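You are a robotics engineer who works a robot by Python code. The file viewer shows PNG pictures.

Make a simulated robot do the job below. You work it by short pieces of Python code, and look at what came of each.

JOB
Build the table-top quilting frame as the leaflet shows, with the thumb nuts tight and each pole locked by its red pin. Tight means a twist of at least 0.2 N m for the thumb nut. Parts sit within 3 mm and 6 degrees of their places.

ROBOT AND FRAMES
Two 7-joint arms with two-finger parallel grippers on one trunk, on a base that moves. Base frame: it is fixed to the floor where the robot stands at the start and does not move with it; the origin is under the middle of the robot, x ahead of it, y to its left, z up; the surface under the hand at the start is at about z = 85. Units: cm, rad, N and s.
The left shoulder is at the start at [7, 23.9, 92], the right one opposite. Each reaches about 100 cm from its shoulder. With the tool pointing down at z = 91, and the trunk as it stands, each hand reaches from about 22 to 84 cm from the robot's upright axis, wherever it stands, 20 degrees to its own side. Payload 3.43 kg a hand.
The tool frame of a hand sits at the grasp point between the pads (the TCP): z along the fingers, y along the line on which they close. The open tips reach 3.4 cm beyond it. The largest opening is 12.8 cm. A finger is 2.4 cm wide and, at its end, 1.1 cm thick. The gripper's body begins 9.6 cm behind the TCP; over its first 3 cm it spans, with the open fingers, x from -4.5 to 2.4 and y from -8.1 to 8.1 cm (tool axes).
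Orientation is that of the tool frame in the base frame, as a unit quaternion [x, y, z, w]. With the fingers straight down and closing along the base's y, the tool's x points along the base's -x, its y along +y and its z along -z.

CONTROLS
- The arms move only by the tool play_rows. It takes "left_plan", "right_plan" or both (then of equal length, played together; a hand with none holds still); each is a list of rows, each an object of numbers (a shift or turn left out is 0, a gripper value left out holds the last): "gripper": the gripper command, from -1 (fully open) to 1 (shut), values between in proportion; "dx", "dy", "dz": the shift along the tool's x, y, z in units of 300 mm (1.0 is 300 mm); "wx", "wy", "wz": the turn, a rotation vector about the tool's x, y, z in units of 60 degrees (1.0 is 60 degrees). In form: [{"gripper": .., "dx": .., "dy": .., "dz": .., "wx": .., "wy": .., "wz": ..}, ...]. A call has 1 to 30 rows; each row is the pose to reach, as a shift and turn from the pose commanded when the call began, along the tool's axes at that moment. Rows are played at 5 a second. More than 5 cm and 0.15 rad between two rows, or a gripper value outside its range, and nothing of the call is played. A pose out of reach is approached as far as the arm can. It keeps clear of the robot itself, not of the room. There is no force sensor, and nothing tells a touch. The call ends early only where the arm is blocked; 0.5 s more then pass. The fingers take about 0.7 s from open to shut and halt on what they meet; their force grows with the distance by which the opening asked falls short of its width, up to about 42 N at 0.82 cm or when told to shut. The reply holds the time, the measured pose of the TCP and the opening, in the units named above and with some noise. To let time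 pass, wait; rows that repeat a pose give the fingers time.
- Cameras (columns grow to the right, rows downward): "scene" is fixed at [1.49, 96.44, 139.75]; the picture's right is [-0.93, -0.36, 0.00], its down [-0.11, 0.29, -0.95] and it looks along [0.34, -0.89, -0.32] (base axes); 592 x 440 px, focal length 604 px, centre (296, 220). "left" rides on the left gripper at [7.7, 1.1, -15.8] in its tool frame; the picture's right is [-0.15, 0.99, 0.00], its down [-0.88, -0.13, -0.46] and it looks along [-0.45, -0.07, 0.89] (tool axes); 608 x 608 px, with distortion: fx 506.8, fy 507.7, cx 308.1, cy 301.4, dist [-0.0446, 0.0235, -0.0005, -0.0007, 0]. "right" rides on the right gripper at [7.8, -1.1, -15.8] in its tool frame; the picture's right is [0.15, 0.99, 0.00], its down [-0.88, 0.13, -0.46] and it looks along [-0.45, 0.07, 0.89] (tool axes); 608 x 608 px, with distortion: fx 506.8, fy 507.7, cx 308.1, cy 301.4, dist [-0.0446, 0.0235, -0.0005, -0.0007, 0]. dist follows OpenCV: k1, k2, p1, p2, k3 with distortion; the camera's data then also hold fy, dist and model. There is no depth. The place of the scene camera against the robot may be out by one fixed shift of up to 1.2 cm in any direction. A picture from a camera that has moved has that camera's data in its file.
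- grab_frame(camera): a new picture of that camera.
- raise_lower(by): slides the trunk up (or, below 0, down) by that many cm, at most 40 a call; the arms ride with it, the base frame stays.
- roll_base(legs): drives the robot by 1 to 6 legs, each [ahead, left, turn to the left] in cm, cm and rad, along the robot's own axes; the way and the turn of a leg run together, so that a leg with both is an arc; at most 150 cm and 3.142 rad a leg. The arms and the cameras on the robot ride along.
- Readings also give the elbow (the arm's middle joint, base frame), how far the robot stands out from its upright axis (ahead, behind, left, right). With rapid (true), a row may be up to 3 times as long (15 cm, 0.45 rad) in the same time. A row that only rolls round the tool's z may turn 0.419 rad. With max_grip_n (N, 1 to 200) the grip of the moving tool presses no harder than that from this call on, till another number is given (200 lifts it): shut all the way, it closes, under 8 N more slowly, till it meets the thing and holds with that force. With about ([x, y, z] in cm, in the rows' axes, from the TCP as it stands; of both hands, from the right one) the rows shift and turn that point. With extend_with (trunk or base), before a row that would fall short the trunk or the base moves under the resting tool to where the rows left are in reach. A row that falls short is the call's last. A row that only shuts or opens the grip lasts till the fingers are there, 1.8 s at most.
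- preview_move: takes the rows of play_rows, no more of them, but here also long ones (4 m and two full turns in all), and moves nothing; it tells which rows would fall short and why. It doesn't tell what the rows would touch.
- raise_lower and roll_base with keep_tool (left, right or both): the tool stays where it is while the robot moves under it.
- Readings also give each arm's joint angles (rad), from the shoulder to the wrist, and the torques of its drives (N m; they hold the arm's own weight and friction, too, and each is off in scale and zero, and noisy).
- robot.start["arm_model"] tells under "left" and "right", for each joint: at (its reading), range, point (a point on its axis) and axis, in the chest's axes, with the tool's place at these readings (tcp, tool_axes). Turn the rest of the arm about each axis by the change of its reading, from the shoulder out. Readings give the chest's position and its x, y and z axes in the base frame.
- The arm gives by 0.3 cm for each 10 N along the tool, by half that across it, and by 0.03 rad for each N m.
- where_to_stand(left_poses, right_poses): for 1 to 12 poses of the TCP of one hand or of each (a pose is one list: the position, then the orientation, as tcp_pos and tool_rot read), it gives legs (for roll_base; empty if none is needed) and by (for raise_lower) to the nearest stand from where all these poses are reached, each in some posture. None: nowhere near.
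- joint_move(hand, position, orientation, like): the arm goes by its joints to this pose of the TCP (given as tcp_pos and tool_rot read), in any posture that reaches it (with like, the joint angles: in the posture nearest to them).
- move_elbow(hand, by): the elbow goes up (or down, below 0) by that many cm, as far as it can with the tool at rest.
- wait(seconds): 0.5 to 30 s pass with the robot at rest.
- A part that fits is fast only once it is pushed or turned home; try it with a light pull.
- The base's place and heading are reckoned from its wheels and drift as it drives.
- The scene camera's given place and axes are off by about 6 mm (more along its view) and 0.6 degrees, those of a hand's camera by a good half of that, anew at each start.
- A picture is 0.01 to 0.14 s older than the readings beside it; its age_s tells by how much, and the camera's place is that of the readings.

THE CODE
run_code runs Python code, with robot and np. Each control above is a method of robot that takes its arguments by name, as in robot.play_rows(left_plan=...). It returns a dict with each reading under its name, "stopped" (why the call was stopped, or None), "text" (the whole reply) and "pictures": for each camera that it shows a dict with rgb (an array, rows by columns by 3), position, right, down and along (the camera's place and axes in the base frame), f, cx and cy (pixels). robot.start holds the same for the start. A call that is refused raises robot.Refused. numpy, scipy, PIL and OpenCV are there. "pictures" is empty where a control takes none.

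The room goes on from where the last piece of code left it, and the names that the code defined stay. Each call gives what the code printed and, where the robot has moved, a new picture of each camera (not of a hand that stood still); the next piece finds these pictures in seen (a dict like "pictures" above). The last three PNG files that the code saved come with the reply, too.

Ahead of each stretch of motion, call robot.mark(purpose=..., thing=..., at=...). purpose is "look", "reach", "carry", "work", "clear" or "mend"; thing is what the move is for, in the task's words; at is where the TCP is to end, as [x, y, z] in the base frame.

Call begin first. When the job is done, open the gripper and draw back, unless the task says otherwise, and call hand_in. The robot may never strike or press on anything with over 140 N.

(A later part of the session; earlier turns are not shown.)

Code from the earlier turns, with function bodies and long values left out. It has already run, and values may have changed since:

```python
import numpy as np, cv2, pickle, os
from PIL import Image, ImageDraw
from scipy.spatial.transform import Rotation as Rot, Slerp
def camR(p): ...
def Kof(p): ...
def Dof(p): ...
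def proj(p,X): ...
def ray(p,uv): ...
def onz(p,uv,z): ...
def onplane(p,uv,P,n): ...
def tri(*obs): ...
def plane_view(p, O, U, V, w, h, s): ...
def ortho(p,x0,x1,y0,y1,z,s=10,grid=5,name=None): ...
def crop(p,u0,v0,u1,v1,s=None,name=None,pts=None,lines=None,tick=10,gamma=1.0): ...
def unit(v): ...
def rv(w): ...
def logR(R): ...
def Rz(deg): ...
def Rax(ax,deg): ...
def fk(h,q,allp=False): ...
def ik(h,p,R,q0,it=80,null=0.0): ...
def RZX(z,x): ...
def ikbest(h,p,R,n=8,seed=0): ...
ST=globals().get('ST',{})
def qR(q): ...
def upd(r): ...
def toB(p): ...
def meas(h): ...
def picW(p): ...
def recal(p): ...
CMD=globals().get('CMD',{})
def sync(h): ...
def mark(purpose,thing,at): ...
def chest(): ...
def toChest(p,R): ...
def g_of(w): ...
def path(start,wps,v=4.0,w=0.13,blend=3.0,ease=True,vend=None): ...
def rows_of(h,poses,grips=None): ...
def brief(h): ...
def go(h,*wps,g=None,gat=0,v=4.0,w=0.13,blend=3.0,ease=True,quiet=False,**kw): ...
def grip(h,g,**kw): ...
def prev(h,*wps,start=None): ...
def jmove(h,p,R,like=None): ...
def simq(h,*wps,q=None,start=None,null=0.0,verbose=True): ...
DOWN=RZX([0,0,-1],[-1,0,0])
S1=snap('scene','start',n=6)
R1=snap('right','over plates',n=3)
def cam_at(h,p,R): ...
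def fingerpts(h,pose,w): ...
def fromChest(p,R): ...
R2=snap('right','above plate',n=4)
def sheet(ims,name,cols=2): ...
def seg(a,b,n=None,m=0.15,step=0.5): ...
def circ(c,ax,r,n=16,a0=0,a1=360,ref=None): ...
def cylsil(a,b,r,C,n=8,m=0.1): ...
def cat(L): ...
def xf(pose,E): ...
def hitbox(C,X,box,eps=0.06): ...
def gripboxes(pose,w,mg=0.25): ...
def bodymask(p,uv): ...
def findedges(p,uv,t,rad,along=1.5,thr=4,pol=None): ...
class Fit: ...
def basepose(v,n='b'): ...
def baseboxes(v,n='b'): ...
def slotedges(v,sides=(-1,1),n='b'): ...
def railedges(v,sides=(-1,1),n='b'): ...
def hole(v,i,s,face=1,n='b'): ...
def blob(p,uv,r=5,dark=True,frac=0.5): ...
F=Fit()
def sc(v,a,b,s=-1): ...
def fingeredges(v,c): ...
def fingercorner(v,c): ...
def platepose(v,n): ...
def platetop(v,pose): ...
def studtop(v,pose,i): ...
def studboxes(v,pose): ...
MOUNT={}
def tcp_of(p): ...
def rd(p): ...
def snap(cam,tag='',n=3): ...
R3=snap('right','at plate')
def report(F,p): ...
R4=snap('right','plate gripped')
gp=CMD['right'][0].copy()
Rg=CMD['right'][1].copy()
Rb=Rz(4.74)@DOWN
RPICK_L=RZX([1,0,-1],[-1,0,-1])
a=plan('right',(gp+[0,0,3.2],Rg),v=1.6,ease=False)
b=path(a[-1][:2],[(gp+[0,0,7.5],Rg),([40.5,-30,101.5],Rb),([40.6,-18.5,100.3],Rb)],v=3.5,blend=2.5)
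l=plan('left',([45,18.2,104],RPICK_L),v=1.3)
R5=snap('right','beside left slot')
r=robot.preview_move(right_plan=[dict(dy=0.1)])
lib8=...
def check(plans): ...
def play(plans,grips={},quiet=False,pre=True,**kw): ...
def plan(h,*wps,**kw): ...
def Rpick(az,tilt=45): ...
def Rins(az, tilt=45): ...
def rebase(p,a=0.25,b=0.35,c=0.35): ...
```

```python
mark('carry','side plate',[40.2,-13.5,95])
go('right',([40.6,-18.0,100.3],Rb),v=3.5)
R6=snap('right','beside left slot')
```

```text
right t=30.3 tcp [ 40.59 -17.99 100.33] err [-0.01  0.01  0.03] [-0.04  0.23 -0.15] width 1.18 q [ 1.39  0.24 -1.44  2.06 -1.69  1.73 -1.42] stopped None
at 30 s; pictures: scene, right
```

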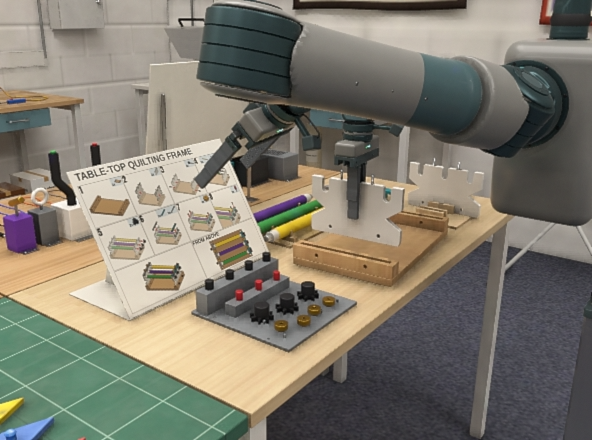

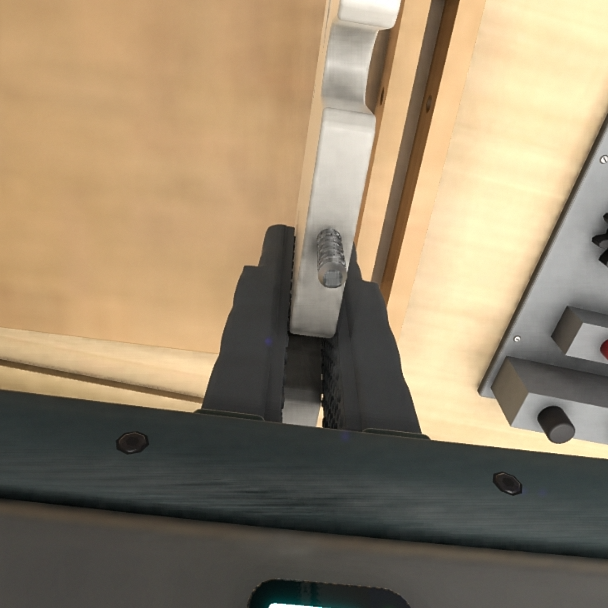

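```python
S2=snap('scene','plate beside slot',n=8)
lib9 = r'''
def held(v,tcp,n='h'):
    # plate's top centre in the tool frame; plate axes = tool axes turned to the upright
    T,R=tcp; return T+R@[v[n+'x'],v[n+'y'],v[n+'z']], R@DOWN.T@Rz(v[n+'yaw'])@Rax([1,0,0],v[n+'roll'])@Rax([0,1,0],v[n+'pitch'])
def plateside(v,pose,face=1,top=True):
    # outline as the scene camera sees it: it looks from the left and from the near end
    l=v['Lp']/2; t=v['Tp']/2+0.02; Hp=v['Hp']; E=[]
    E+=[seg([l,t,0],[l,t,-4.2],8,0.3),seg([l,t,-9.6],[l,t,-Hp],7,0.3),seg([-l,t,-Hp],[l,t,-Hp],30,0.4)]
    E+=[seg([-l,-t,0],[-l,-t,-4.2],8,0.3),seg([-l,-t,-9.6],[-l,-t,-Hp],7,0.3)]
    if top:
        for k in(-1,1): E+=[seg([k*1.1,-t,0],[k*3.2,-t,0],4),seg([k*4.4,-t,0],[k*6.4,-t,0],4),seg([k*8.6,-t,0],[k*l,-t,0],4)]
    return xf(pose,cat(E))
def platehole(v,pose,i,face=1): return pose[0]+pose[1]@[i*v['ha'],face*0.6,-v['Hh']]
def platebottom(v,pose,face=-1,a0=-11,a1=-2):
    return xf(pose,seg([a0,face*v['Tb']/2,-v['Hp']],[a1,face*v['Tb']/2,-v['Hp']],20))
def platebox(v,pose,mg=0.1): return (pose,[-v['Lp']/2-mg,-0.6-mg,-v['Hp']-mg],[v['Lp']/2+mg,0.6+mg,mg])
def notchedges(v,pose):
    # where the top face ends at the notches
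    t=v['Tp']/2; E=[]
    for c0 in(-v['Dn'],0,v['Dn']):
        for k in(-1,1): E.append(seg([c0+k*v['Wn']/2,-t,0],[c0+k*v['Wn']/2,t,0],5,0.15))
    return xf(pose,cat(E))
'''
open('lib9.py','w').write(lib9); exec(lib9)
R5['cmd']=(a+b)[6][:2]
for p in(R3,R4,R5,R6): rebase(p)
R2['cmd']=(np.array([40.2,-60.4,111.]),DOWN); rebase(R2); rebase(R1)
for k in(1,4,5):
    for i in range(3): F.prior[f'p{k}_t{i}']=(0,0.07); F.prior[f'p{k}_w{i}']=(0,0.002); F.v[f'p{k}_t{i}']=0; F.v[f'p{k}_w{i}']=0
F.par(hx=(0,.3),hy=(0,.05),hz_=(0,1)); del F.v['hz_'],F.prior['hz_']
F.par(gx=(0,.3),gy=(0,.05),gz=(-4.55,.3),gyaw=(0,.2),groll=(0,.2),gpitch=(0,.4),Hp=(12.8,.3),Hh=(11.25,.3),Tb=(1.2,.02)); 
for k in('hx','hy'): del F.v[k],F.prior[k]
for p in(R4,R5,R6): F.pic(p,st=0.07,sr=0.002)
F.point(R4,lambda v,c:hole(v,-1,-1),blob(R4,(545.5,211),12),0.5)
F.point(R6,lambda v,c:hole(v,-1,1,-1),blob(R6,(381.5,96),3),1.5)
F.point(R6,lambda v,c:studtop(v,held(v,c['tcp'],'g'),-1),(334,277.5),1.5)
F.solve(rads=(0,),show=[])
hp=lambda v:held(v,F.cam(R6['id'],v)['tcp'],'g')
print(proj(F.cam(0,F.v),[platehole(F.v,hp(F.v),i) for i in(-1,1)]))
sheet([crop(S2,290,150,420,260,s=9,pts=proj(S2,plateside(F.v,hp(F.v))[0])),crop(R6,280,0,480,330,s=3,pts=np.vstack([proj(F.cam(R6['id'],F.v),E[0]) for E in(platebottom(F.v,hp(F.v)),slotedges(F.v,(1,)),platetop(F.v,hp(F.v)))]))],'a.png')
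```

```text
edges: 1:50/50 0.07 1:66/69 0.14 4:51/51 0.06 4:65/67 0.13 0:165/172 0.13 1:44/44 0.10 1:67/67 0.08 1:61/61 0.09 4:44/44 0.13 4:59/59 0.11 4:51/51 0.08 5:44/44 0.37 5:24/24 0.06 5:22/23 0.11 5:20/20 0.31 5:11/11 0.16
points px: [0.1, 0.1, 0.2, 0.1, 0.0, 0.2, 0.2, 0.2, 0.7, 1.2, 0.7, 0.5, 0.4, 0.3, 0.2, 0.3, 0.2, 0.3, 0.2, 0.2, 0.6, 0.1, 1.2, 0.1, 0.3, 0.3]

   pic 1 [ 0.05  0.01 -0.  ] [-0.01  0.01 -0.02];   pic 4 [0.05 0.   0.05] [ 0.02  0.   -0.02];   pic 5 [-0.06  0.01 -0.05] [-0.06 -0.02  0.01];   pic 6 [-0.03 -0.02 -0.02] [-0.01  0.01  0.02];   pic 7 [0. 0. 0.] [0. 0. 0.];   pic 9 [ 0.   -0.01 -0.  ] [-0.01 -0.    0.  ];
[[377.651 235.402]
 [329.548 225.912]]
at 30 s; pictures: none, as the robot has not moved
```

View /workdir/runs/start0/a.png

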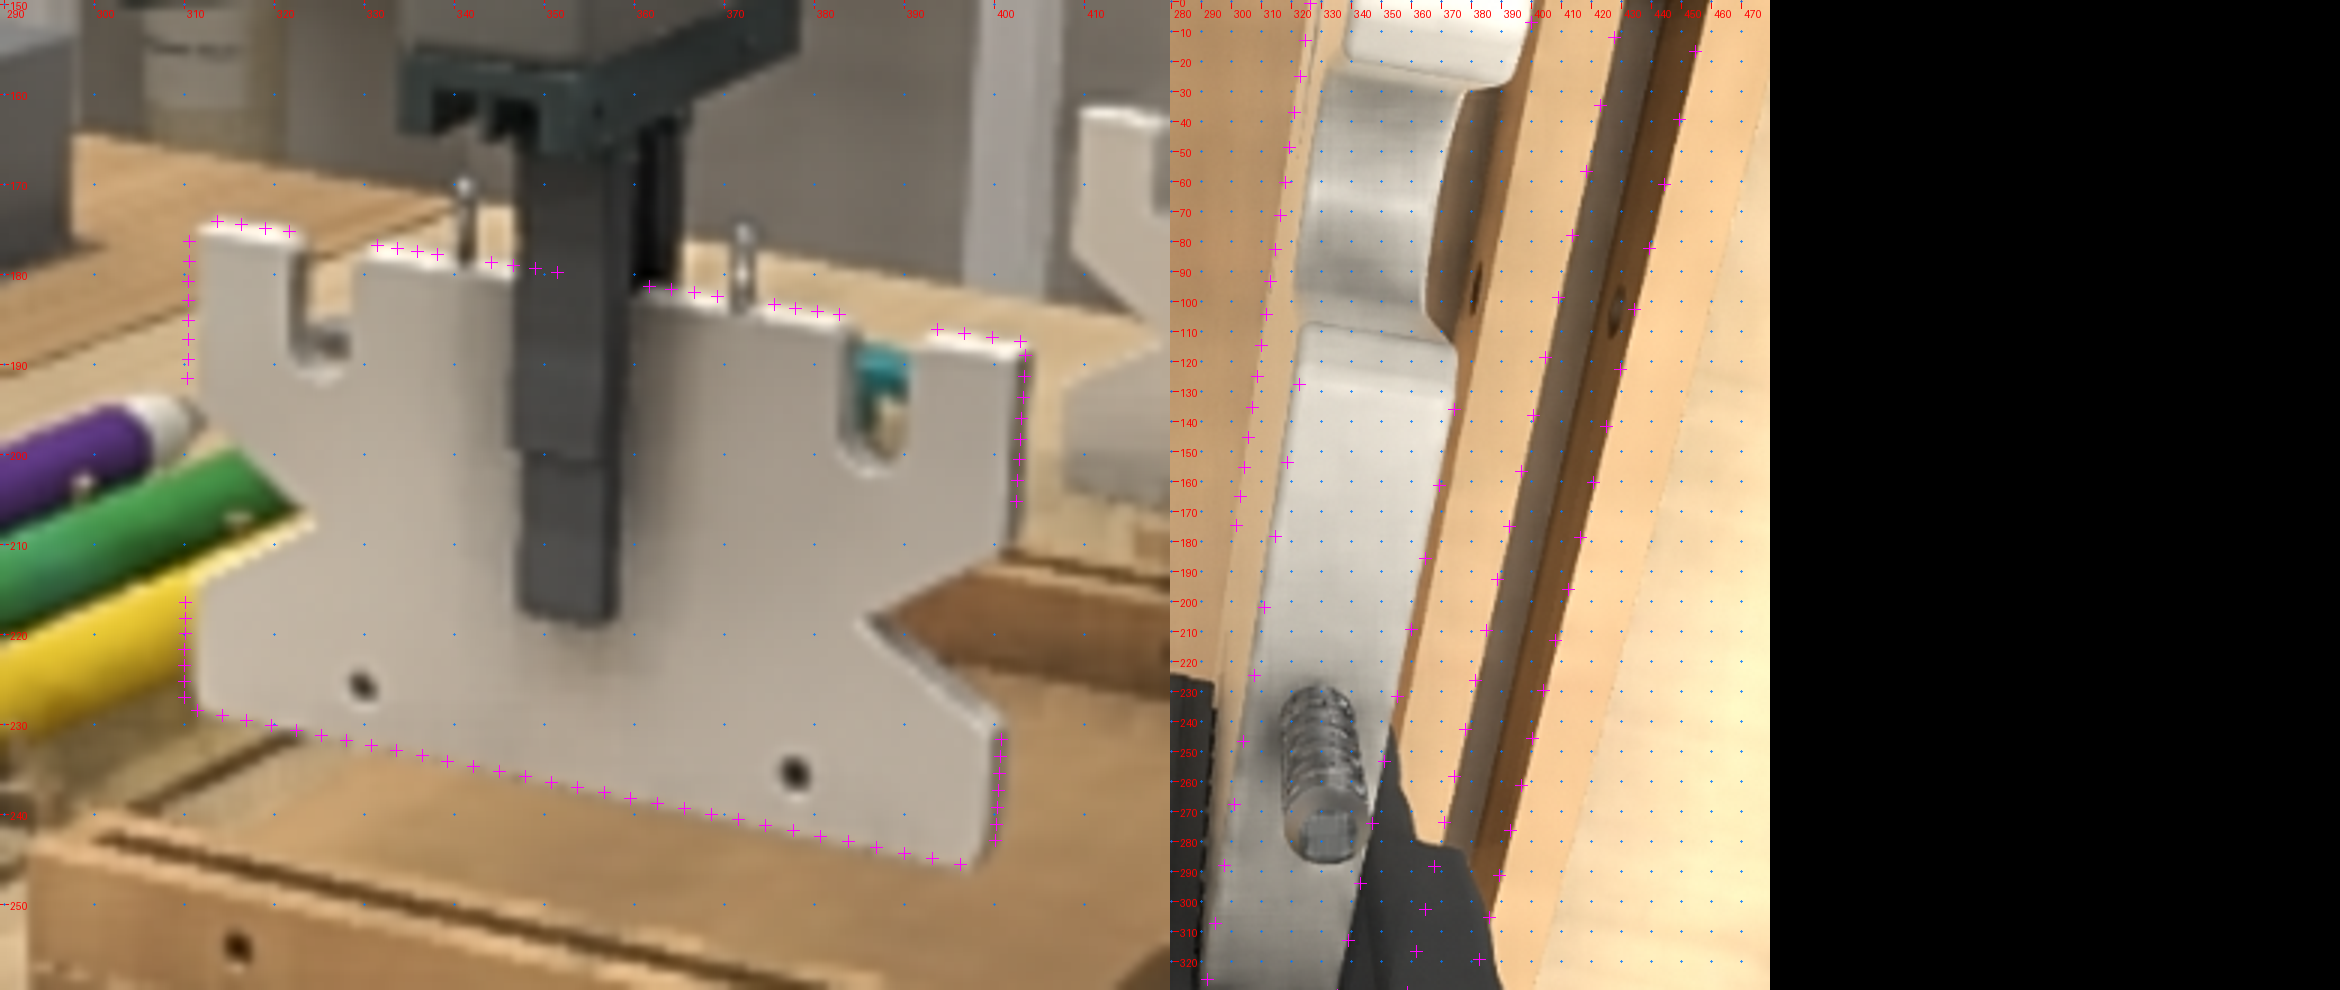

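```python
def sheet(ims,name,cols=2):
    rows=[ims[i:i+cols] for i in range(0,len(ims),cols)]
    W=max(sum(i.size[0] for i in r) for r in rows); H=sum(max(i.size[1] for i in r) for r in rows); I=Image.new('RGB',(W,H)); y=0
    for r in rows:
        x=0
        for i in r: I.paste(i,(x,y)); x+=i.size[0]
        y+=max(i.size[1] for i in r)
    k=min(1,1900/W,1500/H)
    if k<1: I=I.resize((int(W*k),int(H*k)),Image.LANCZOS)
    I.save(name)
hc=lambda v,c:held(v,c['tcp'],'g')
for i,uv in[(-1,(377.8,235.5)),(1,(329.8,225.8))]: F.point(S2,lambda v,c,i=i:platehole(v,hp(v),i),blob(S2,uv,3),0.15)
for i,uv in[(-1,(450,216)),(1,(410.3,208))]: F.point(S1,lambda v,c,i=i:platehole(v,platepose(v,'A'),i),blob(S1,uv,3),0.2)
F.edges(S2,lambda v,c:plateside(v,hp(v)),lambda v,c:gripboxes(F.cam(R6['id'],v)['tcp'],1.2,0.3),sig=0.8)
for p in(R4,R5,R6):
    F.edges(p,lambda v,c:platetop(v,hc(v,c)),lambda v,c:studboxes(v,hc(v,c)),sig=1.5,mg=0.0)
F.edges(R4,lambda v,c:slotedges(v,(-1,))); F.edges(R4,lambda v,c:railedges(v),lambda v,c:baseboxes(v),sig=0.7)
F.edges(R5,lambda v,c:railedges(v),lambda v,c:baseboxes(v)+[platebox(v,hc(v,c))],sig=0.7)
F.edges(R6,lambda v,c:slotedges(v,(1,)),lambda v,c:[platebox(v,hc(v,c))]); F.edges(R6,lambda v,c:railedges(v),lambda v,c:baseboxes(v)+[platebox(v,hc(v,c))],sig=0.7)
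# the plate did not move as it was gripped
F.extra.append(lambda v:np.r_[(held(v,F.cam(R4['id'],v)['tcp'],'g')[0]-platepose(v,'A')[0])/0.03,logR(held(v,F.cam(R4['id'],v)['tcp'],'g')[1]@platepose(v,'A')[1].T)/[0.004,0.001,0.004]])
F.solve(rads=(3,2,1.5))
def inbase(v,pose,side=1):
    P,R=basepose(v); bot=pose[0]+pose[1]@[0,0,-v['Hp']]
    return R.T@(bot-P)-[0,side*v['Bc'],v['H']], np.degrees(logR(R.T@pose[1]))
print('plate bottom against the slot mouth',inbase(F.v,hp(F.v))); report(F,R6)
sheet([F.draw(S2,(290,150,420,260),8),F.draw(R6,(280,0,480,330),3)],'a.png')
```

```text
edges: 1:50/50 0.07 1:66/69 0.13 4:51/51 0.06 4:65/67 0.16 0:164/172 0.16 1:44/44 0.12 1:67/67 0.08 1:61/61 0.09 4:44/44 0.14 4:59/59 0.11 4:51/51 0.08 5:44/44 0.37 5:24/24 0.06 5:22/23 0.07 5:20/20 0.31 5:11/11 0.15 10:79/79 0.14 6:19/19 0.33 7:18/19 0.26 9:19/19 0.44 6:26/26 0.05 6:25/26 0.11 7:34/35 0.28 9:27/27 0.04 9:25/28 0.17
points px: [0.2, 0.1, 0.1, 0.1, 0.1, 0.1, 0.2, 0.2, 0.7, 1.2, 0.7, 0.5, 0.4, 0.3, 0.2, 0.4, 0.3, 0.3, 0.2, 0.2, 0.6, 0.1, 1.0, 0.0, 0.3, 1.5, 0.4, 0.1, 0.2, 0.1]
right_w0=-0.005(0.002)  right_t0=0.012(0.034)  right_w1=-0.002(0.002)  right_t1=-0.009(0.048)  right_w2=-0.000(0.001)  right_t2=-0.272(0.072)  scene_w0=-0.006(0.001)  scene_t0=-0.079(0.278)  scene_w1=0.001(0.002)  scene_t1=0.385(0.218)  scene_w2=-0.011(0.002)  scene_t2=-0.808(0.343)  zt=85.403(0.194)  bu=41.710(0.053)  bv=-30.482(0.049)  byaw=4.825(0.077)  La=24.301(0.057)  Bc=17.265(0.039)  Wr=3.663(0.013)  Ws=1.281(0.006)  Ls=22.116(0.054)  H=4.543(0.187)  hb=1.480(0.188)  ha=5.990(0.018)  hz=3.201(0.188)  fx=1.160(0.015)  fz=3.432(0.074)  fy=0.032(0.008)  Lp=21.987(0.055)  Tp=1.152(0.005)  Dn=7.500(0.200)  Ds=3.753(0.017)  Hs=2.171(0.051)  Au=40.197(0.045)  Av=-60.182(0.033)  Az=98.542(0.103)  Ayaw=-0.234(0.081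)  Aroll=-0.085(0.203)  Apitch=0.022(0.083)  Bu=40.162(0.052)  Bv=-68.190(0.039)  Bz=98.535(0.105)  Byaw=-0.182(0.085)  Broll=0.056(0.266)  Bpitch=-0.042(0.090)  gx=0.003(0.042)  gy=-0.003(0.016)  gz=-4.568(0.096)  gyaw=-0.082(0.109)  groll=-0.022(0.169)  gpitch=-0.142(0.112)  Hp=12.717(0.067)  Hh=11.176(0.058)  Tb=1.200(0.020)
   pic 1 [ 0.04  0.02 -0.01] [ 0.    0.01 -0.  ];   pic 4 [0.06 0.01 0.05] [ 0.03  0.01 -0.  ];   pic 5 [-0.02  0.02 -0.05] [-0.07 -0.01  0.03];   pic 6 [-0.01 -0.02 -0.02] [ 0.02 -0.02  0.  ];   pic 7 [-0.04 -0.02  0.04] [ 0.04  0.03 -0.04];   pic 9 [-0.   -0.02 -0.02] [-0.06 -0.05 -0.04];
plate bottom against the slot mouth (array([-0.048, -4.862,  2.248]), array([-0.183,  0.025, -0.378]))
  pic 9 read - fit: [-0.02  0.11 -0.01] [0.14 0.07 0.06]
  pic 9 cam - fit: [ 0.07 -0.25  0.18] [-0.09  0.1  -0.06]
  pic 9 cmd - fit: [-0.01  0.1  -0.04] [ 0.17 -0.15  0.21]
at 30 s; pictures: a.png
```

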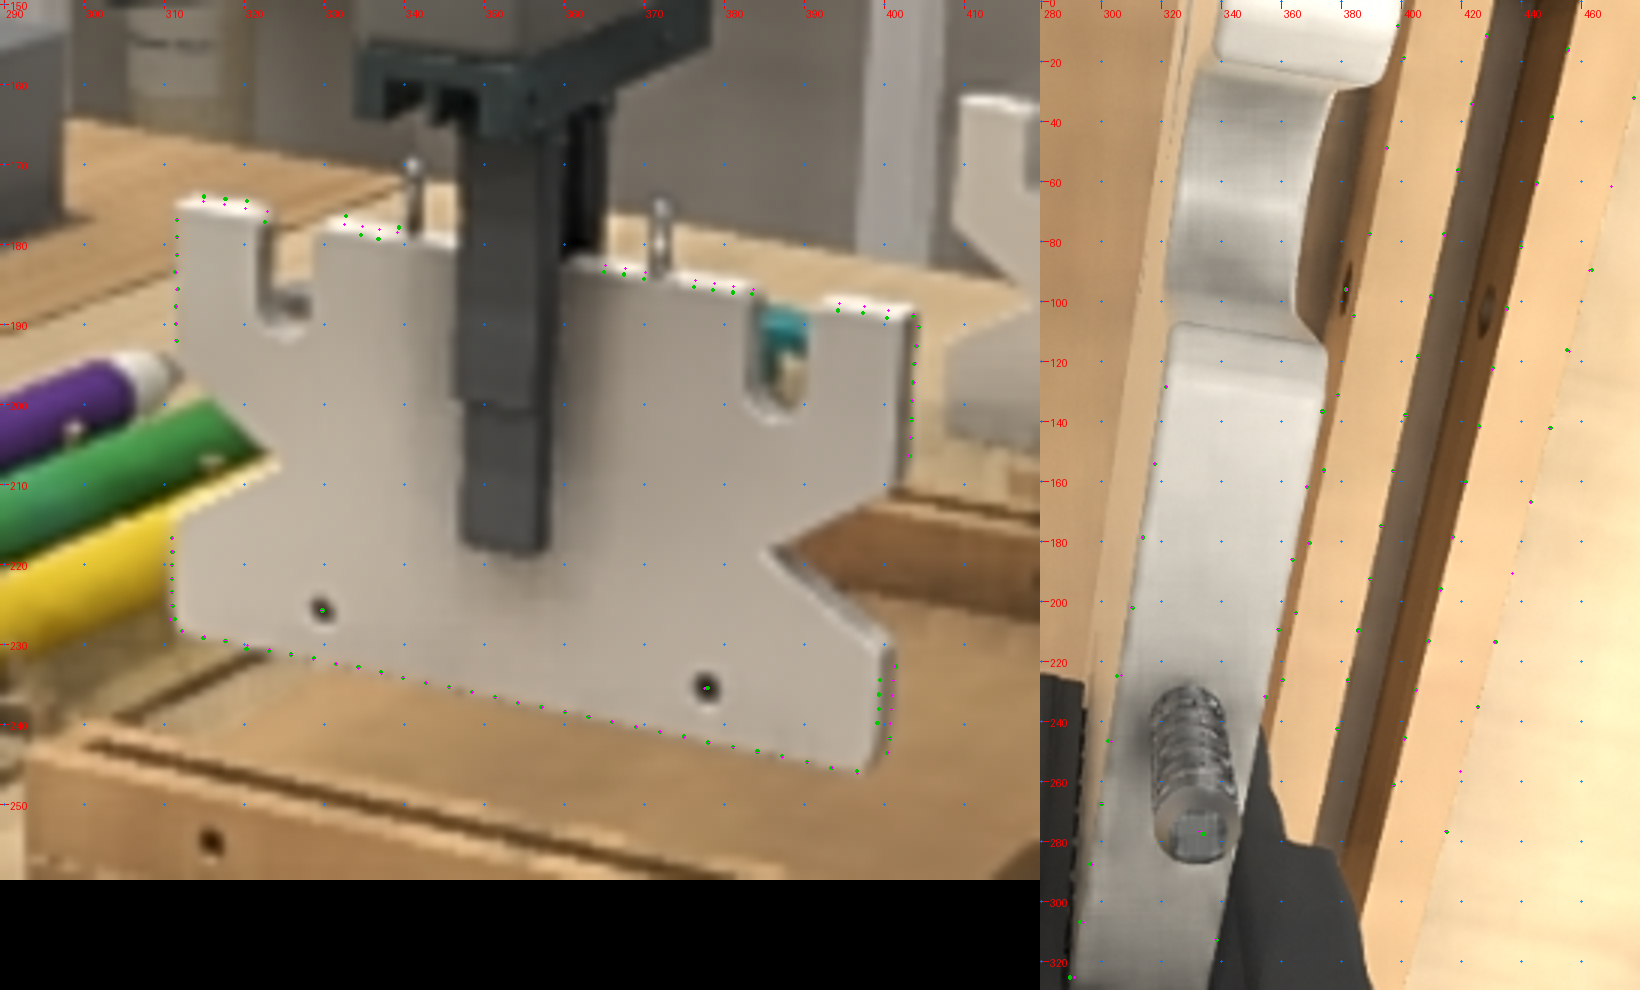

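```python
F.keepcal('right'); F.keepcal('scene'); G=dict(F.v)
def cmd_for(h,true_now,true_goal):
    """the command that takes the hand from its true pose to the goal, keeping the present offset"""
    return CMD[h][0]+(true_goal[0]-true_now[0]), true_goal[1]@true_now[1].T@CMD[h][1]
def tcp_for_plate(v,side,dz,n='g'):
    P,R=basepose(v); top=P+R@[0,side*v['Bc'],v['H']+dz+v['Hp']]
    t,Rh=held(v,(np.zeros(3),np.eye(3)),n); Rt=R@Rh.T
    return top-Rt@t,Rt
now=F.cam(R6['id'],F.v)['tcp']
goal=cmd_for('right',now,tcp_for_plate(G,1,0.4)); print(goal[0])
go('right',(goal[0]+[0,-0.6,0.7],goal[1]),goal,v=1.5,blend=0.8)
R7=snap('right','over left slot'); S3=snap('scene','',n=8)
def fixed(G,free={}):
    f=Fit(); f.par(**{k:(a,0) for k,a in G.items() if not(k[0]=='p' and k[1].isdigit()) and not k.startswith(('right_','left_','scene_'))})
    f.par(**{k:(G.get(k,0),s) for k,s in free.items()}); return f
def platefit(p,S,side,n='g',free={}):
    f=fixed(G,free); f.pic(p,st=0.12,sr=0.003); hp=lambda v:held(v,f.cam(p['id'],v)['tcp'],n); hc=lambda v,c:held(v,c['tcp'],n)
    f.edges(p,lambda v,c:slotedges(v,(side,)),lambda v,c:[platebox(v,hc(v,c),0.03)]); f.edges(p,lambda v,c:railedges(v),lambda v,c:baseboxes(v)+[platebox(v,hc(v,c))],sig=0.7)
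    if S is not None:
        f.pic(S)
        for i in(-1,1):
            X=platehole(f.v,hp(f.v),i)
            if not any(hitbox(S['position'],X[None],b)[0] for b in baseboxes(f.v)): f.point(S,lambda v,c,i=i:platehole(v,hp(v),i),blob(S,proj(S,X),3),0.2)
        f.edges(S,lambda v,c:plateside(v,hp(v),top=False),lambda v,c:baseboxes(v)+gripboxes(f.cam(p['id'],v)['tcp'],1.2,0.3),sig=0.8)
    f.solve(rads=(3,2,1.5)); print('plate bottom against the slot mouth',inbase(f.v,hp(f.v),side)); report(f,p); return f
f=platefit(R7,S3,1)
sheet([f.draw(S3,(285,160,415,290),8),f.draw(R7,(230,0,430,330),3)],'a.png')
```

```text
[ 40.237 -13.178  98.452]
right t=31.6 tcp [ 40.11 -13.26  98.53] err [-0.13 -0.09  0.08] [-0.26 -0.24 -0.07] width 1.18 q [ 1.36  0.13 -1.48  1.98 -1.74  1.71 -1.4 ] stopped None
edges: 11:10/10 0.17 11:15/15 0.27 12:59/60 0.19
points px: [0.1, 0.1]

   pic 11 [ 0.   -0.03 -0.03] [-0.03  0.06 -0.1 ];
plate bottom against the slot mouth (array([-0.002, -0.057,  0.405]), array([-0.117, -0.257,  0.019]))
  pic 11 read - fit: [-0.11  0.05  0.03] [ 0.01 -0.12  0.12]
  pic 11 cam - fit: [ 0.13 -0.16  0.14] [-0.04 -0.03  0.04]
  pic 11 cmd - fit: [ 0.02  0.14 -0.05] [0.27 0.11 0.19]
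at 32 s; pictures: scene, right, a.png
```

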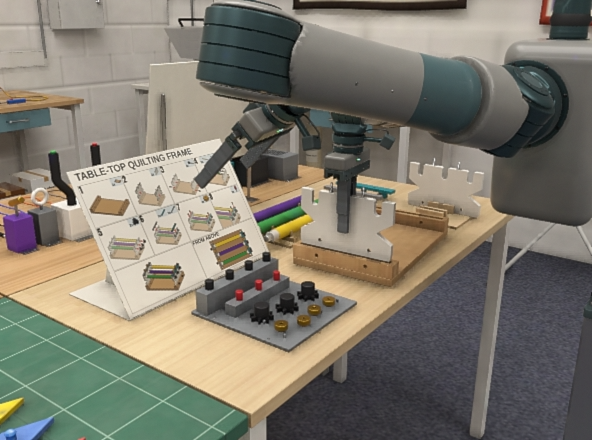

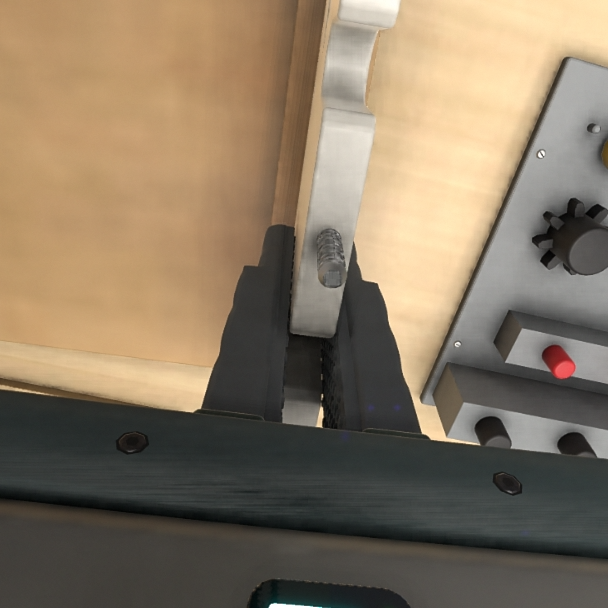

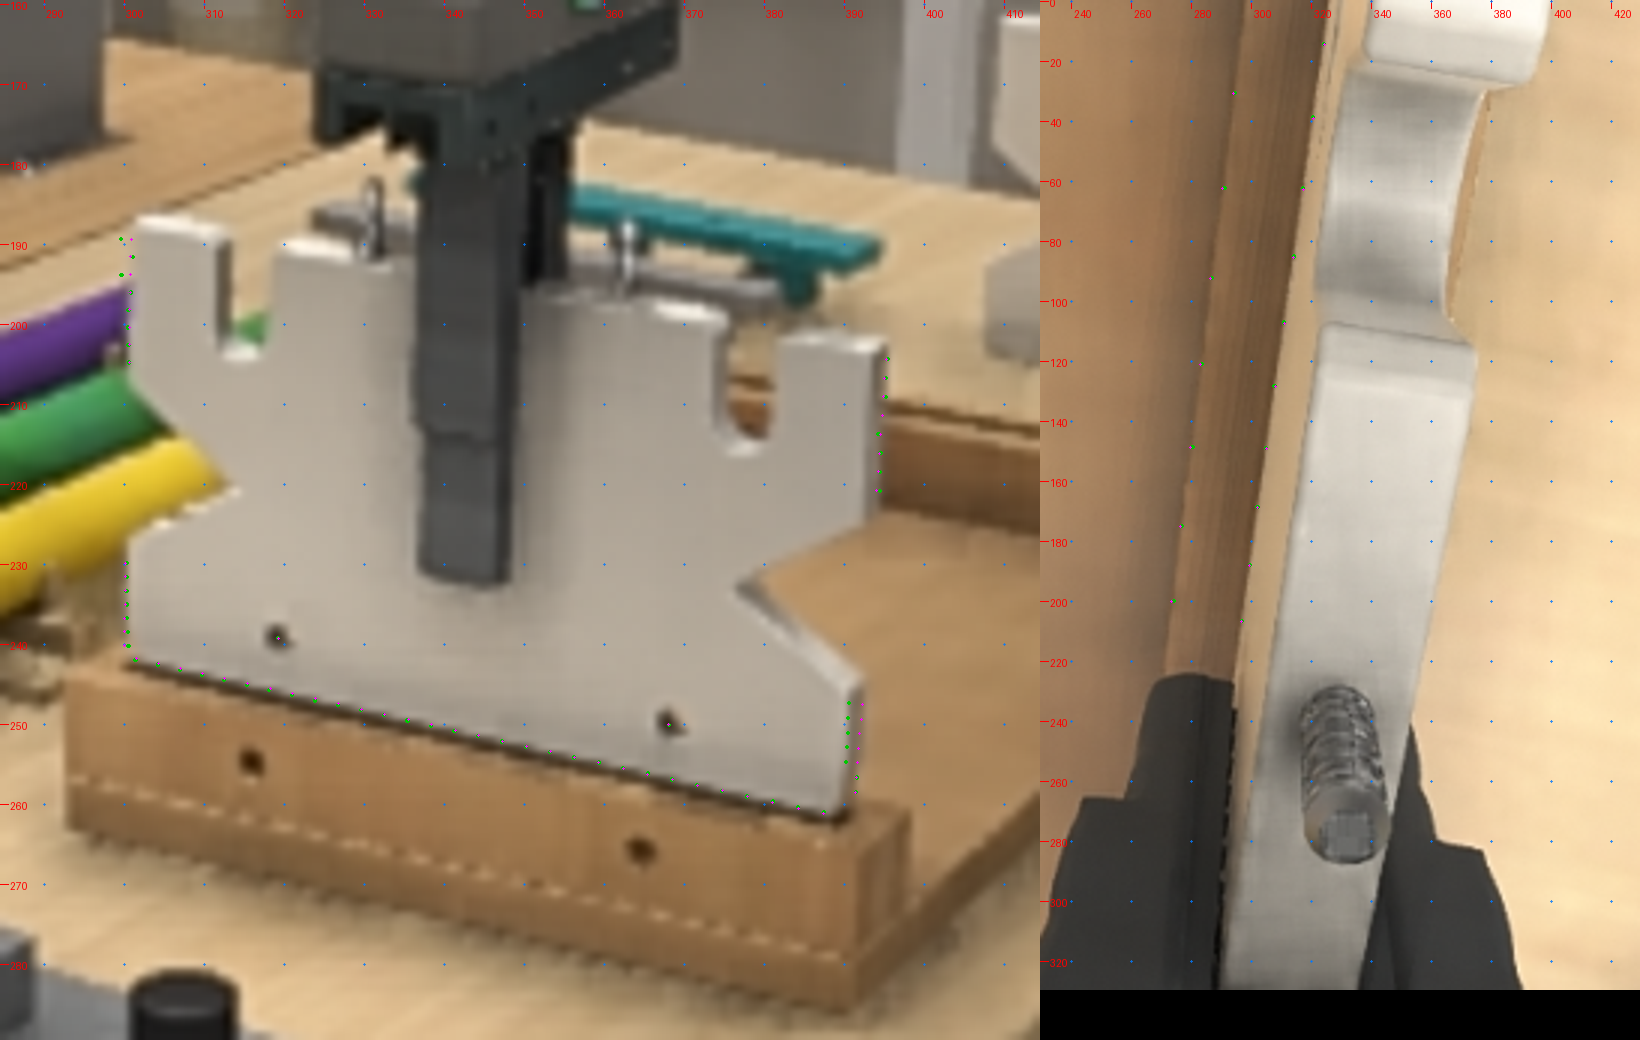

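```python
now=f.cam(R7['id'],f.v)['tcp']
g1=cmd_for('right',now,tcp_for_plate(G,1,0.15)); g2=cmd_for('right',now,tcp_for_plate(G,1,-0.55))
play({'right':[g1,((g1[0]+g2[0])/2,g2[1]),g2]})
R8=snap('right','in left slot'); S4=snap('scene','',n=6)
f=platefit(R8,S4,1); print(ST['right_joint torques'])
```

```text
right t=32.6 tcp [ 40.34 -13.05  97.5 ] err [0.07 0.09 0.  ] [-0.07 -0.1  -0.17] width 1.18 q [ 1.35  0.13 -1.49  1.97 -1.76  1.7  -1.41] stopped None
edges: 13:10/10 0.15 13:14/14 0.49 14:29/29 0.40
points px: [0.2, 0.4]

   pic 13 [ 0.07 -0.15 -0.11] [-0.02 -0.07 -0.08];
plate bottom against the slot mouth (array([ 0.138, -0.032, -0.655]), array([ 0.175, -0.034, -0.1  ]))
  pic 13 read - fit: [-0.05  0.27  0.06] [0.02 0.03 0.12]
  pic 13 cam - fit: [-0.05 -0.09  0.26] [-0.01  0.1  -0.07]
  pic 13 cmd - fit: [-0.11  0.19  0.06] [0.09 0.13 0.29]
[24.06, -2.24, 12.02, 1.66, 0.13, -0.3, -0.11]
at 33 s; pictures: scene, right
```

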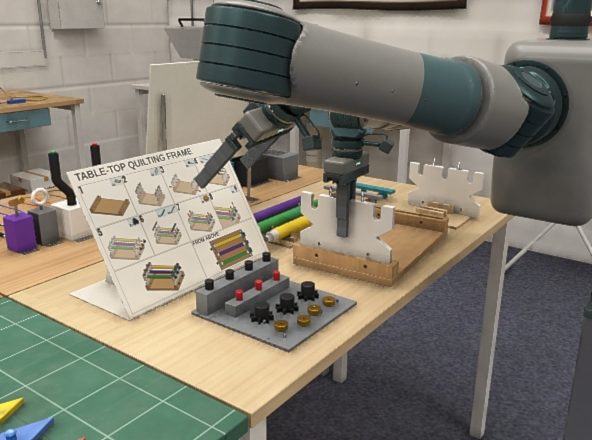

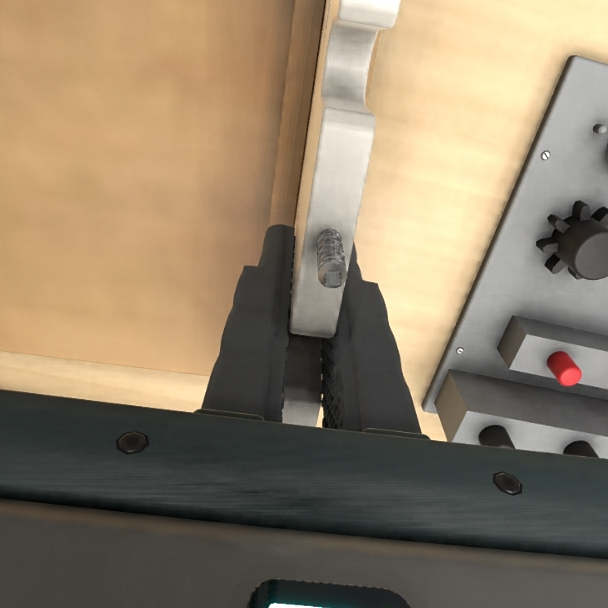

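```python
p0,R0_=CMD['right']
go('right',(p0+[-0.03,0,-2.7],R0_),v=0.8)
R9=snap('right','left plate home'); S5=snap('scene','',n=6)
f=platefit(R9,S5,1); print(ST['right_joint torques'])
sheet([f.draw(S5,(285,170,415,295),8)],'a.png')
```

```text
right t=33.9 tcp [ 40.34 -13.12  95.18] err [0.1  0.01 0.38] [-0.32 -0.03 -0.17] width 1.18 q [ 1.32  0.13 -1.52  1.95 -1.8   1.68 -1.43] stopped None
edges: 15:8/8 0.14 15:12/12 0.15 16:18/18 0.93

   pic 15 [ 0.14 -0.09  0.04] [-0.02 -0.04 -0.07];
plate bottom against the slot mouth (array([ 0.217, -0.035, -3.001]), array([-0.047,  0.053, -0.022]))
  pic 15 read - fit: [-0.14  0.16  0.09] [0.   0.03 0.04]
  pic 15 cam - fit: [-0.01 -0.1   0.11] [-0.08  0.04  0.04]
  pic 15 cmd - fit: [-0.23  0.15 -0.3 ] [0.32 0.06 0.21]
[19.86, -2.8, 7.94, 1.98, 0.34, -0.83, -0.19]
at 34 s; pictures: scene, right, a.png
```

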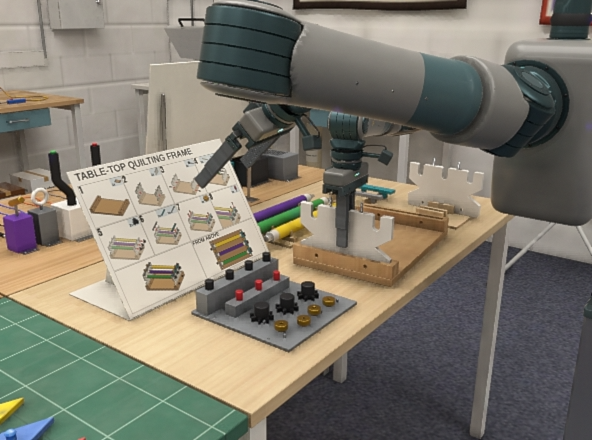

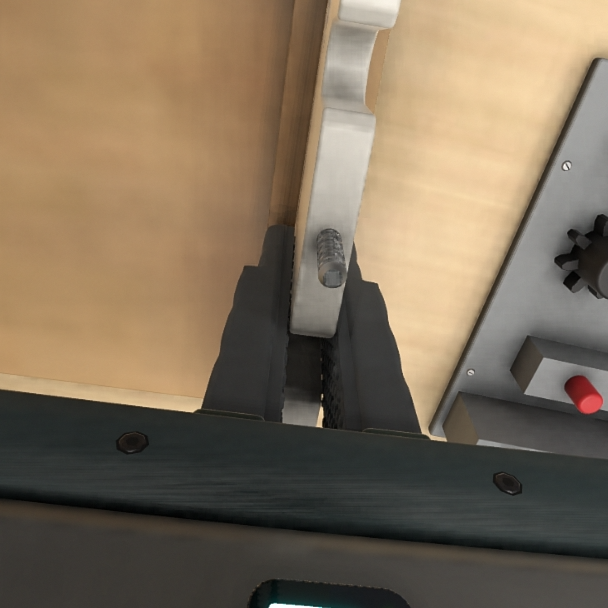

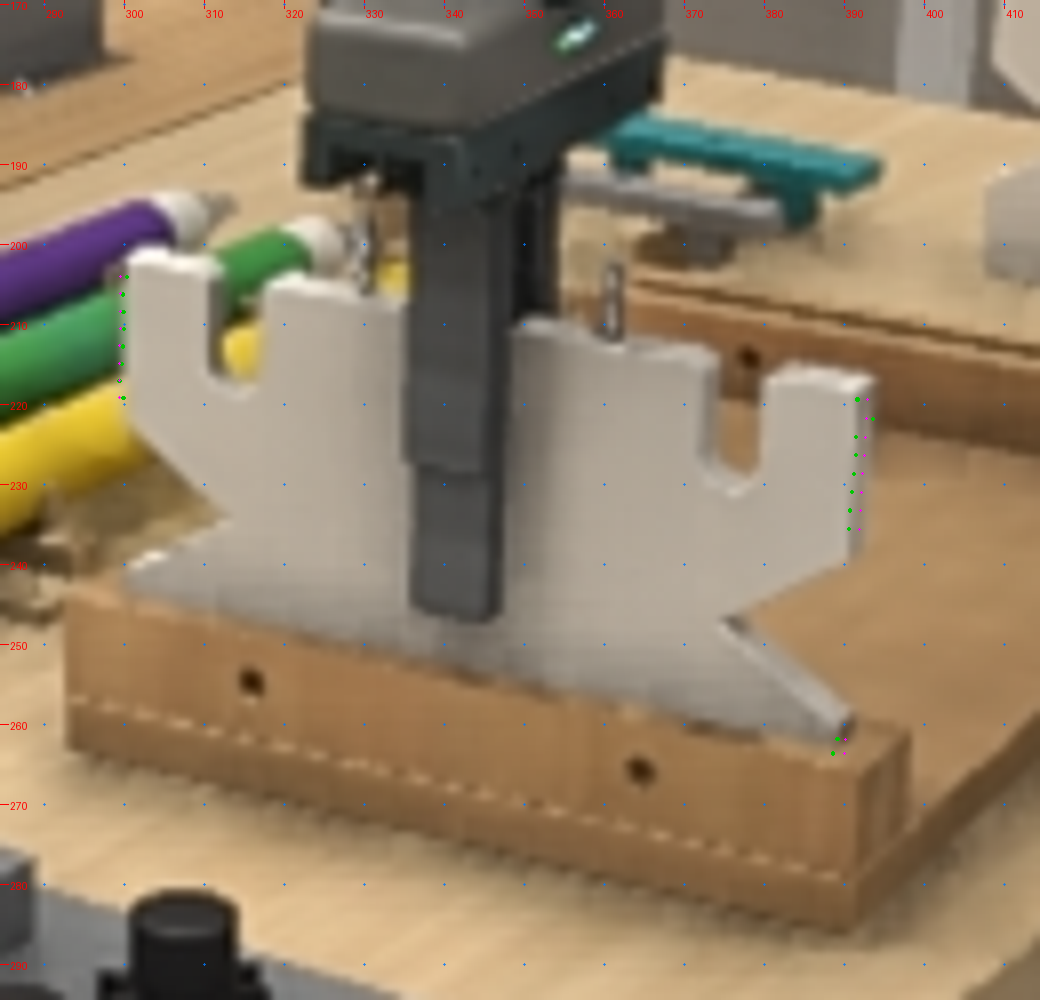

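```python
p0,R0_=CMD['right']
mark('clear','side plate',p0+[0,0,12])
play({'right':[(p0+[0,0,0.3],R0_)]*2},{'right':[g_of(4.0)]},quiet=True)
gp=np.array([40.12,-68.2,94.0]); Rg=Rz(-0.2)@DOWN
go('right',(p0+[0,0,9.5],R0_),v=3.2,ease=False,quiet=True)
mark('reach','side plate',gp)
go('right',(p0+[0,-1,13.5],R0_),(gp+[0,1,13],Rg),(gp+[0,0,9],Rg),(gp,Rg),v=4.2,blend=2.2)
R10=snap('right','at plate 2')
```

```text
right t=40.6 tcp [ 40.12 -68.18  93.76] err [-0.    0.02 -0.24] [ 0.08  0.24 -0.06] width 3.98 q [ 1.18  1.42 -1.41  2.08 -1.74  1.4  -2.47] stopped None
at 41 s; pictures: scene, right
```

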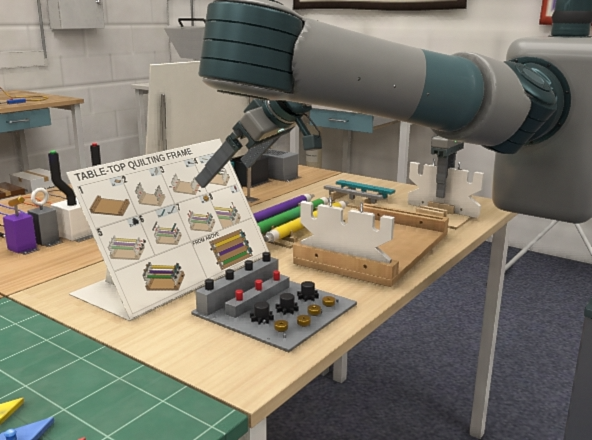

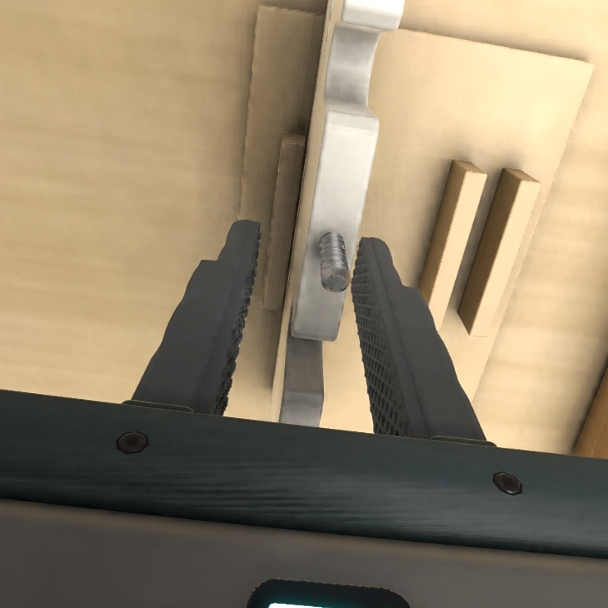

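```python
grip('right',1.0)
p0,R0_=CMD['right']
T,R=tcp_for_plate(G,-1,0.65); T=T+[0,0.03,0]
mark('carry','side plate',T-[0,0,3.6])
go('right',(p0+[0,0,3.2],R0_),v=1.6,ease=False,quiet=True)
go('right',(p0+[0,0.5,7],R0_),(T+[0,-1,2.5],R),(T,R),v=3.0,blend=2)
R11=snap('right','over right slot'); S6=snap('scene','',n=8)
sheet([crop(S6,345,140,465,240,s=9),crop(R11,230,0,430,330,s=3)],'a.png')
```

```text
right t=41.1 tcp [ 40.15 -68.14  93.77] err [ 0.03  0.06 -0.23] [ 0.08  0.24 -0.06] width 1.17 q [ 1.18  1.42 -1.41  2.08 -1.74  1.4  -2.47] stopped None
right t=44.6 tcp [ 43.09 -47.77  98.87] err [-0.06 -0.11  0.13] [ 0.2   0.01 -0.09] width 1.17 q [ 1.29  0.98 -1.35  2.24 -1.7   1.65 -2.  ] stopped None
at 45 s; pictures: scene, right, a.png
```

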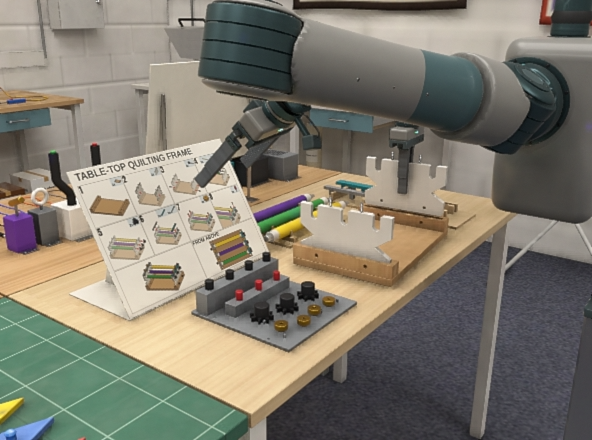

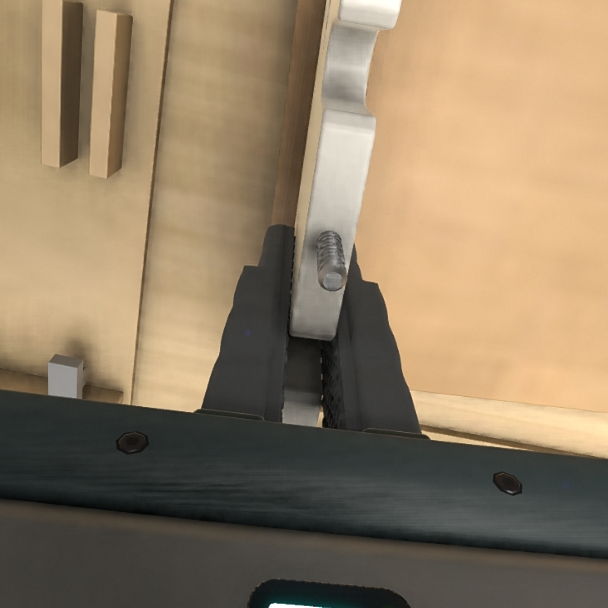

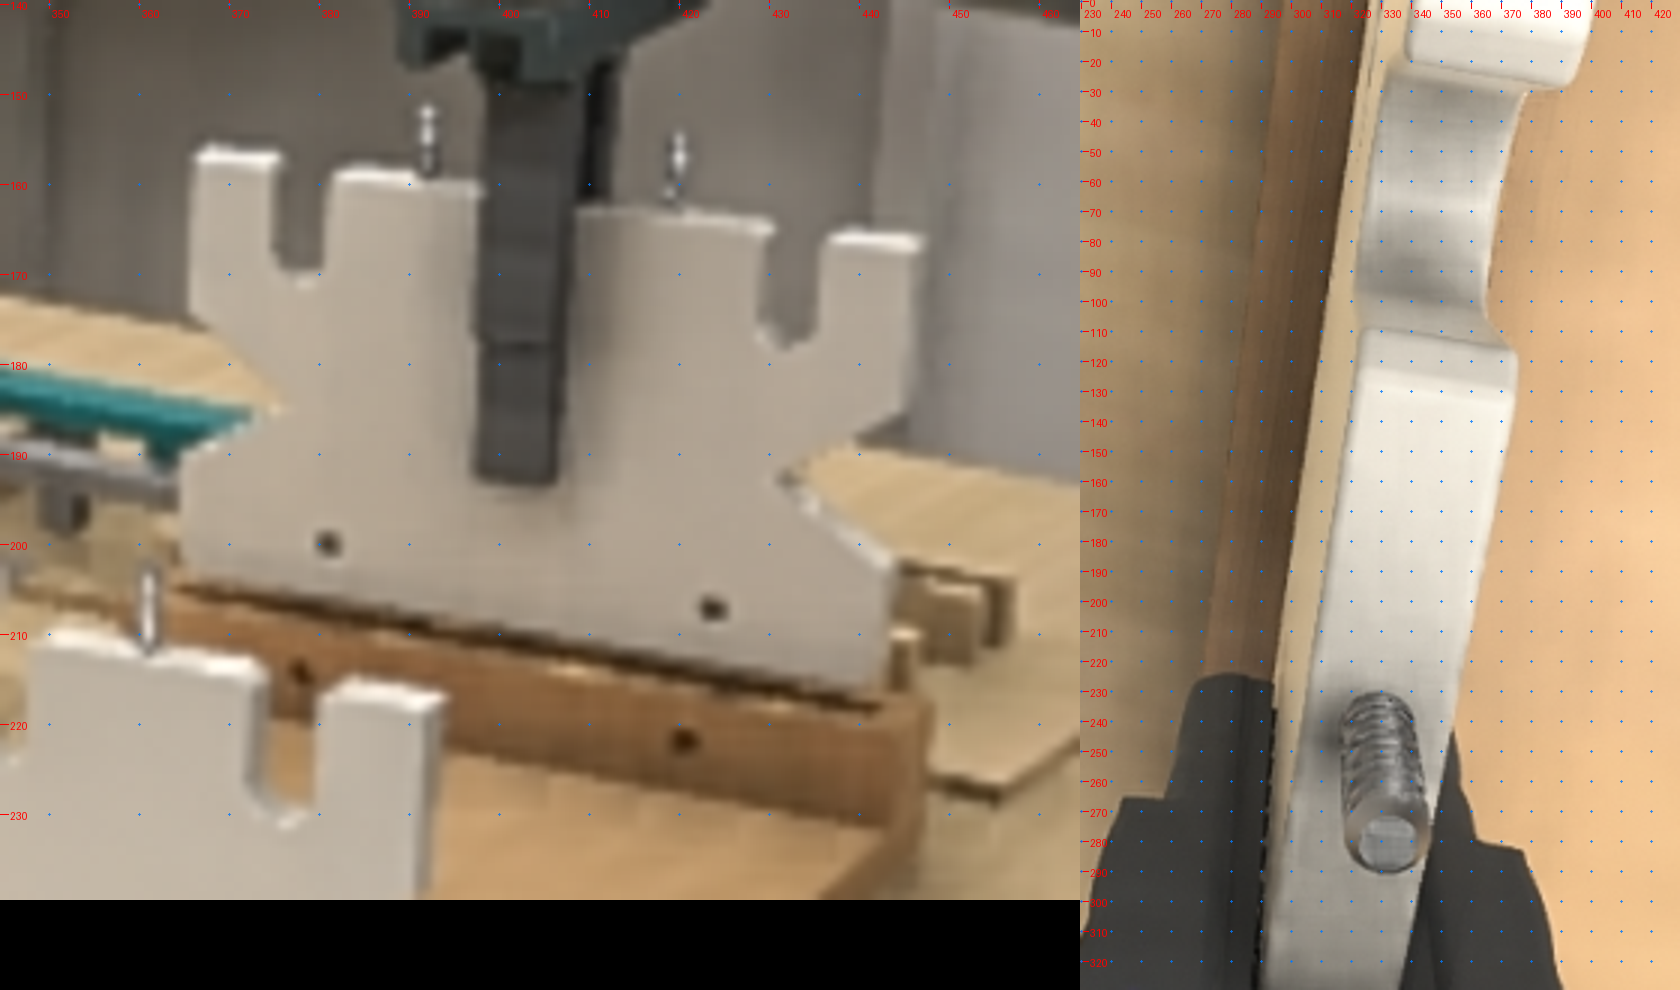

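```python
def holes_scene(S):
    return np.array([blob(S,uv,3) for uv in[(316,254.5),(364.5,265.7),(420.5,222)]])
print(holes_scene(S1),holes_scene(S6)-holes_scene(S1))
def shift_between(p,q,box):
    a=p['rgb'][box[1]:box[3],box[0]:box[2]].astype(np.float32).mean(2); b=q['rgb'][box[1]:box[3],box[0]:box[2]].astype(np.float32).mean(2)
    M=np.eye(2,3,dtype=np.float32); cc,M=cv2.findTransformECC(a,b,M,cv2.MOTION_TRANSLATION,(3,100,1e-5),None,3); return M[:,2],cc
print(shift_between(R7,R11,(305,220,350,295)),shift_between(R7,R11,(325,5,385,40)),shift_between(R7,R11,(325,95,362,135)),shift_between(R7,R11,(297,320,335,345)))
c=R7; hp7=held(G,c['tcp'],'g'); pts=lambda v:proj(c,np.array([held(v,c['tcp'],'g')[0]+held(v,c['tcp'],'g')[1]@x for x in([-3.75,0,1.5],[-8.4,0,0],[-6.6,0,0],[-0.9,0,0])]))
for k in('gx','gz','gpitch'):
    v=dict(G); v[k]+=0.1; print(k,(pts(v)-pts(G))[:,1])
```

```text
[[316.044 254.845]
 [364.668 266.01 ]
 [420.594 222.095]] [[-0.053  0.03 ]
 [ 0.029 -0.06 ]
 [-0.037 -0.188]]
(array([-0.044,  2.808], dtype=float32), 0.906616494866369) (array([0.224, 0.305], dtype=float32), 0.9035349862872893) (array([-0.696,  0.861], dtype=float32), 0.9901761707355214) (array([0.816, 2.537], dtype=float32), 0.9962924418557073)
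gx [-4.284 -5.567 -4.824 -3.187]
gz [-1.841  0.144 -0.622 -1.979]
gpitch [ 0.233 -0.023  0.071  0.031]
at 45 s; pictures: none, as the robot has not moved
```

```python
G['gz']-=0.12; G['gx']-=0.005
f=platefit(R11,S6,-1)
now=f.cam(R11['id'],f.v)['tcp']; d,ang=inbase(f.v,held(f.v,now,'g'),-1)
if np.abs(d[:2]).max()<0.3:
    g1=cmd_for('right',now,tcp_for_plate(G,-1,0.2)); g2=cmd_for('right',now,tcp_for_plate(G,-1,-0.55))
    play({'right':[g1,((g1[0]+g2[0])/2,g2[1]),g2]})
    R12=snap('right','in right slot'); S7=snap('scene','',n=6)
    f=platefit(R12,S7,-1); print(ST['right_joint torques'])
```

```text
edges: 18:10/10 0.08 18:11/14 0.23 19:60/60 0.23
points px: [0.5, 0.4]

   pic 18 [ 0.02 -0.03 -0.07] [ 0.02  0.06 -0.02];
plate bottom against the slot mouth (array([-0.012, -0.067,  0.788]), array([ 0.139,  0.105, -0.1  ]))
  pic 18 read - fit: [-0.07  0.    0.11] [ 0.07 -0.11  0.01]
  pic 18 cam - fit: [ 0.05 -0.05  0.13] [-0.11  0.03 -0.  ]
  pic 18 cmd - fit: [-0.    0.12 -0.02] [-0.13 -0.12  0.1 ]
right t=45.8 tcp [ 43.15 -47.49  97.47] err [0.01 0.07 0.06] [-0.13  0.05 -0.08] width 1.17 q [ 1.26  0.98 -1.37  2.23 -1.74  1.64 -2.  ] stopped None
edges: 20:10/10 0.11 20:15/15 0.32 21:29/29 0.27
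points px: [0.1, 0.1]

   pic 20 [ 0.03 -0.07 -0.13] [ 0.02 -0.06 -0.03];
plate bottom against the slot mouth (array([ 0.041, -0.043, -0.639]), array([-0.264, -0.098, -0.081]))
  pic 20 read - fit: [-0.02  0.19  0.13] [-0.    0.05  0.1 ]
  pic 20 cam - fit: [-0.03 -0.19  0.21] [-0.1   0.09 -0.13]
  pic 20 cmd - fit: [-0.03  0.12  0.07] [0.12 0.   0.18]
[19.38, 2.27, 10.77, 2.13, 0.09, 0.1, 0.07]
at 46 s; pictures: scene, right
```

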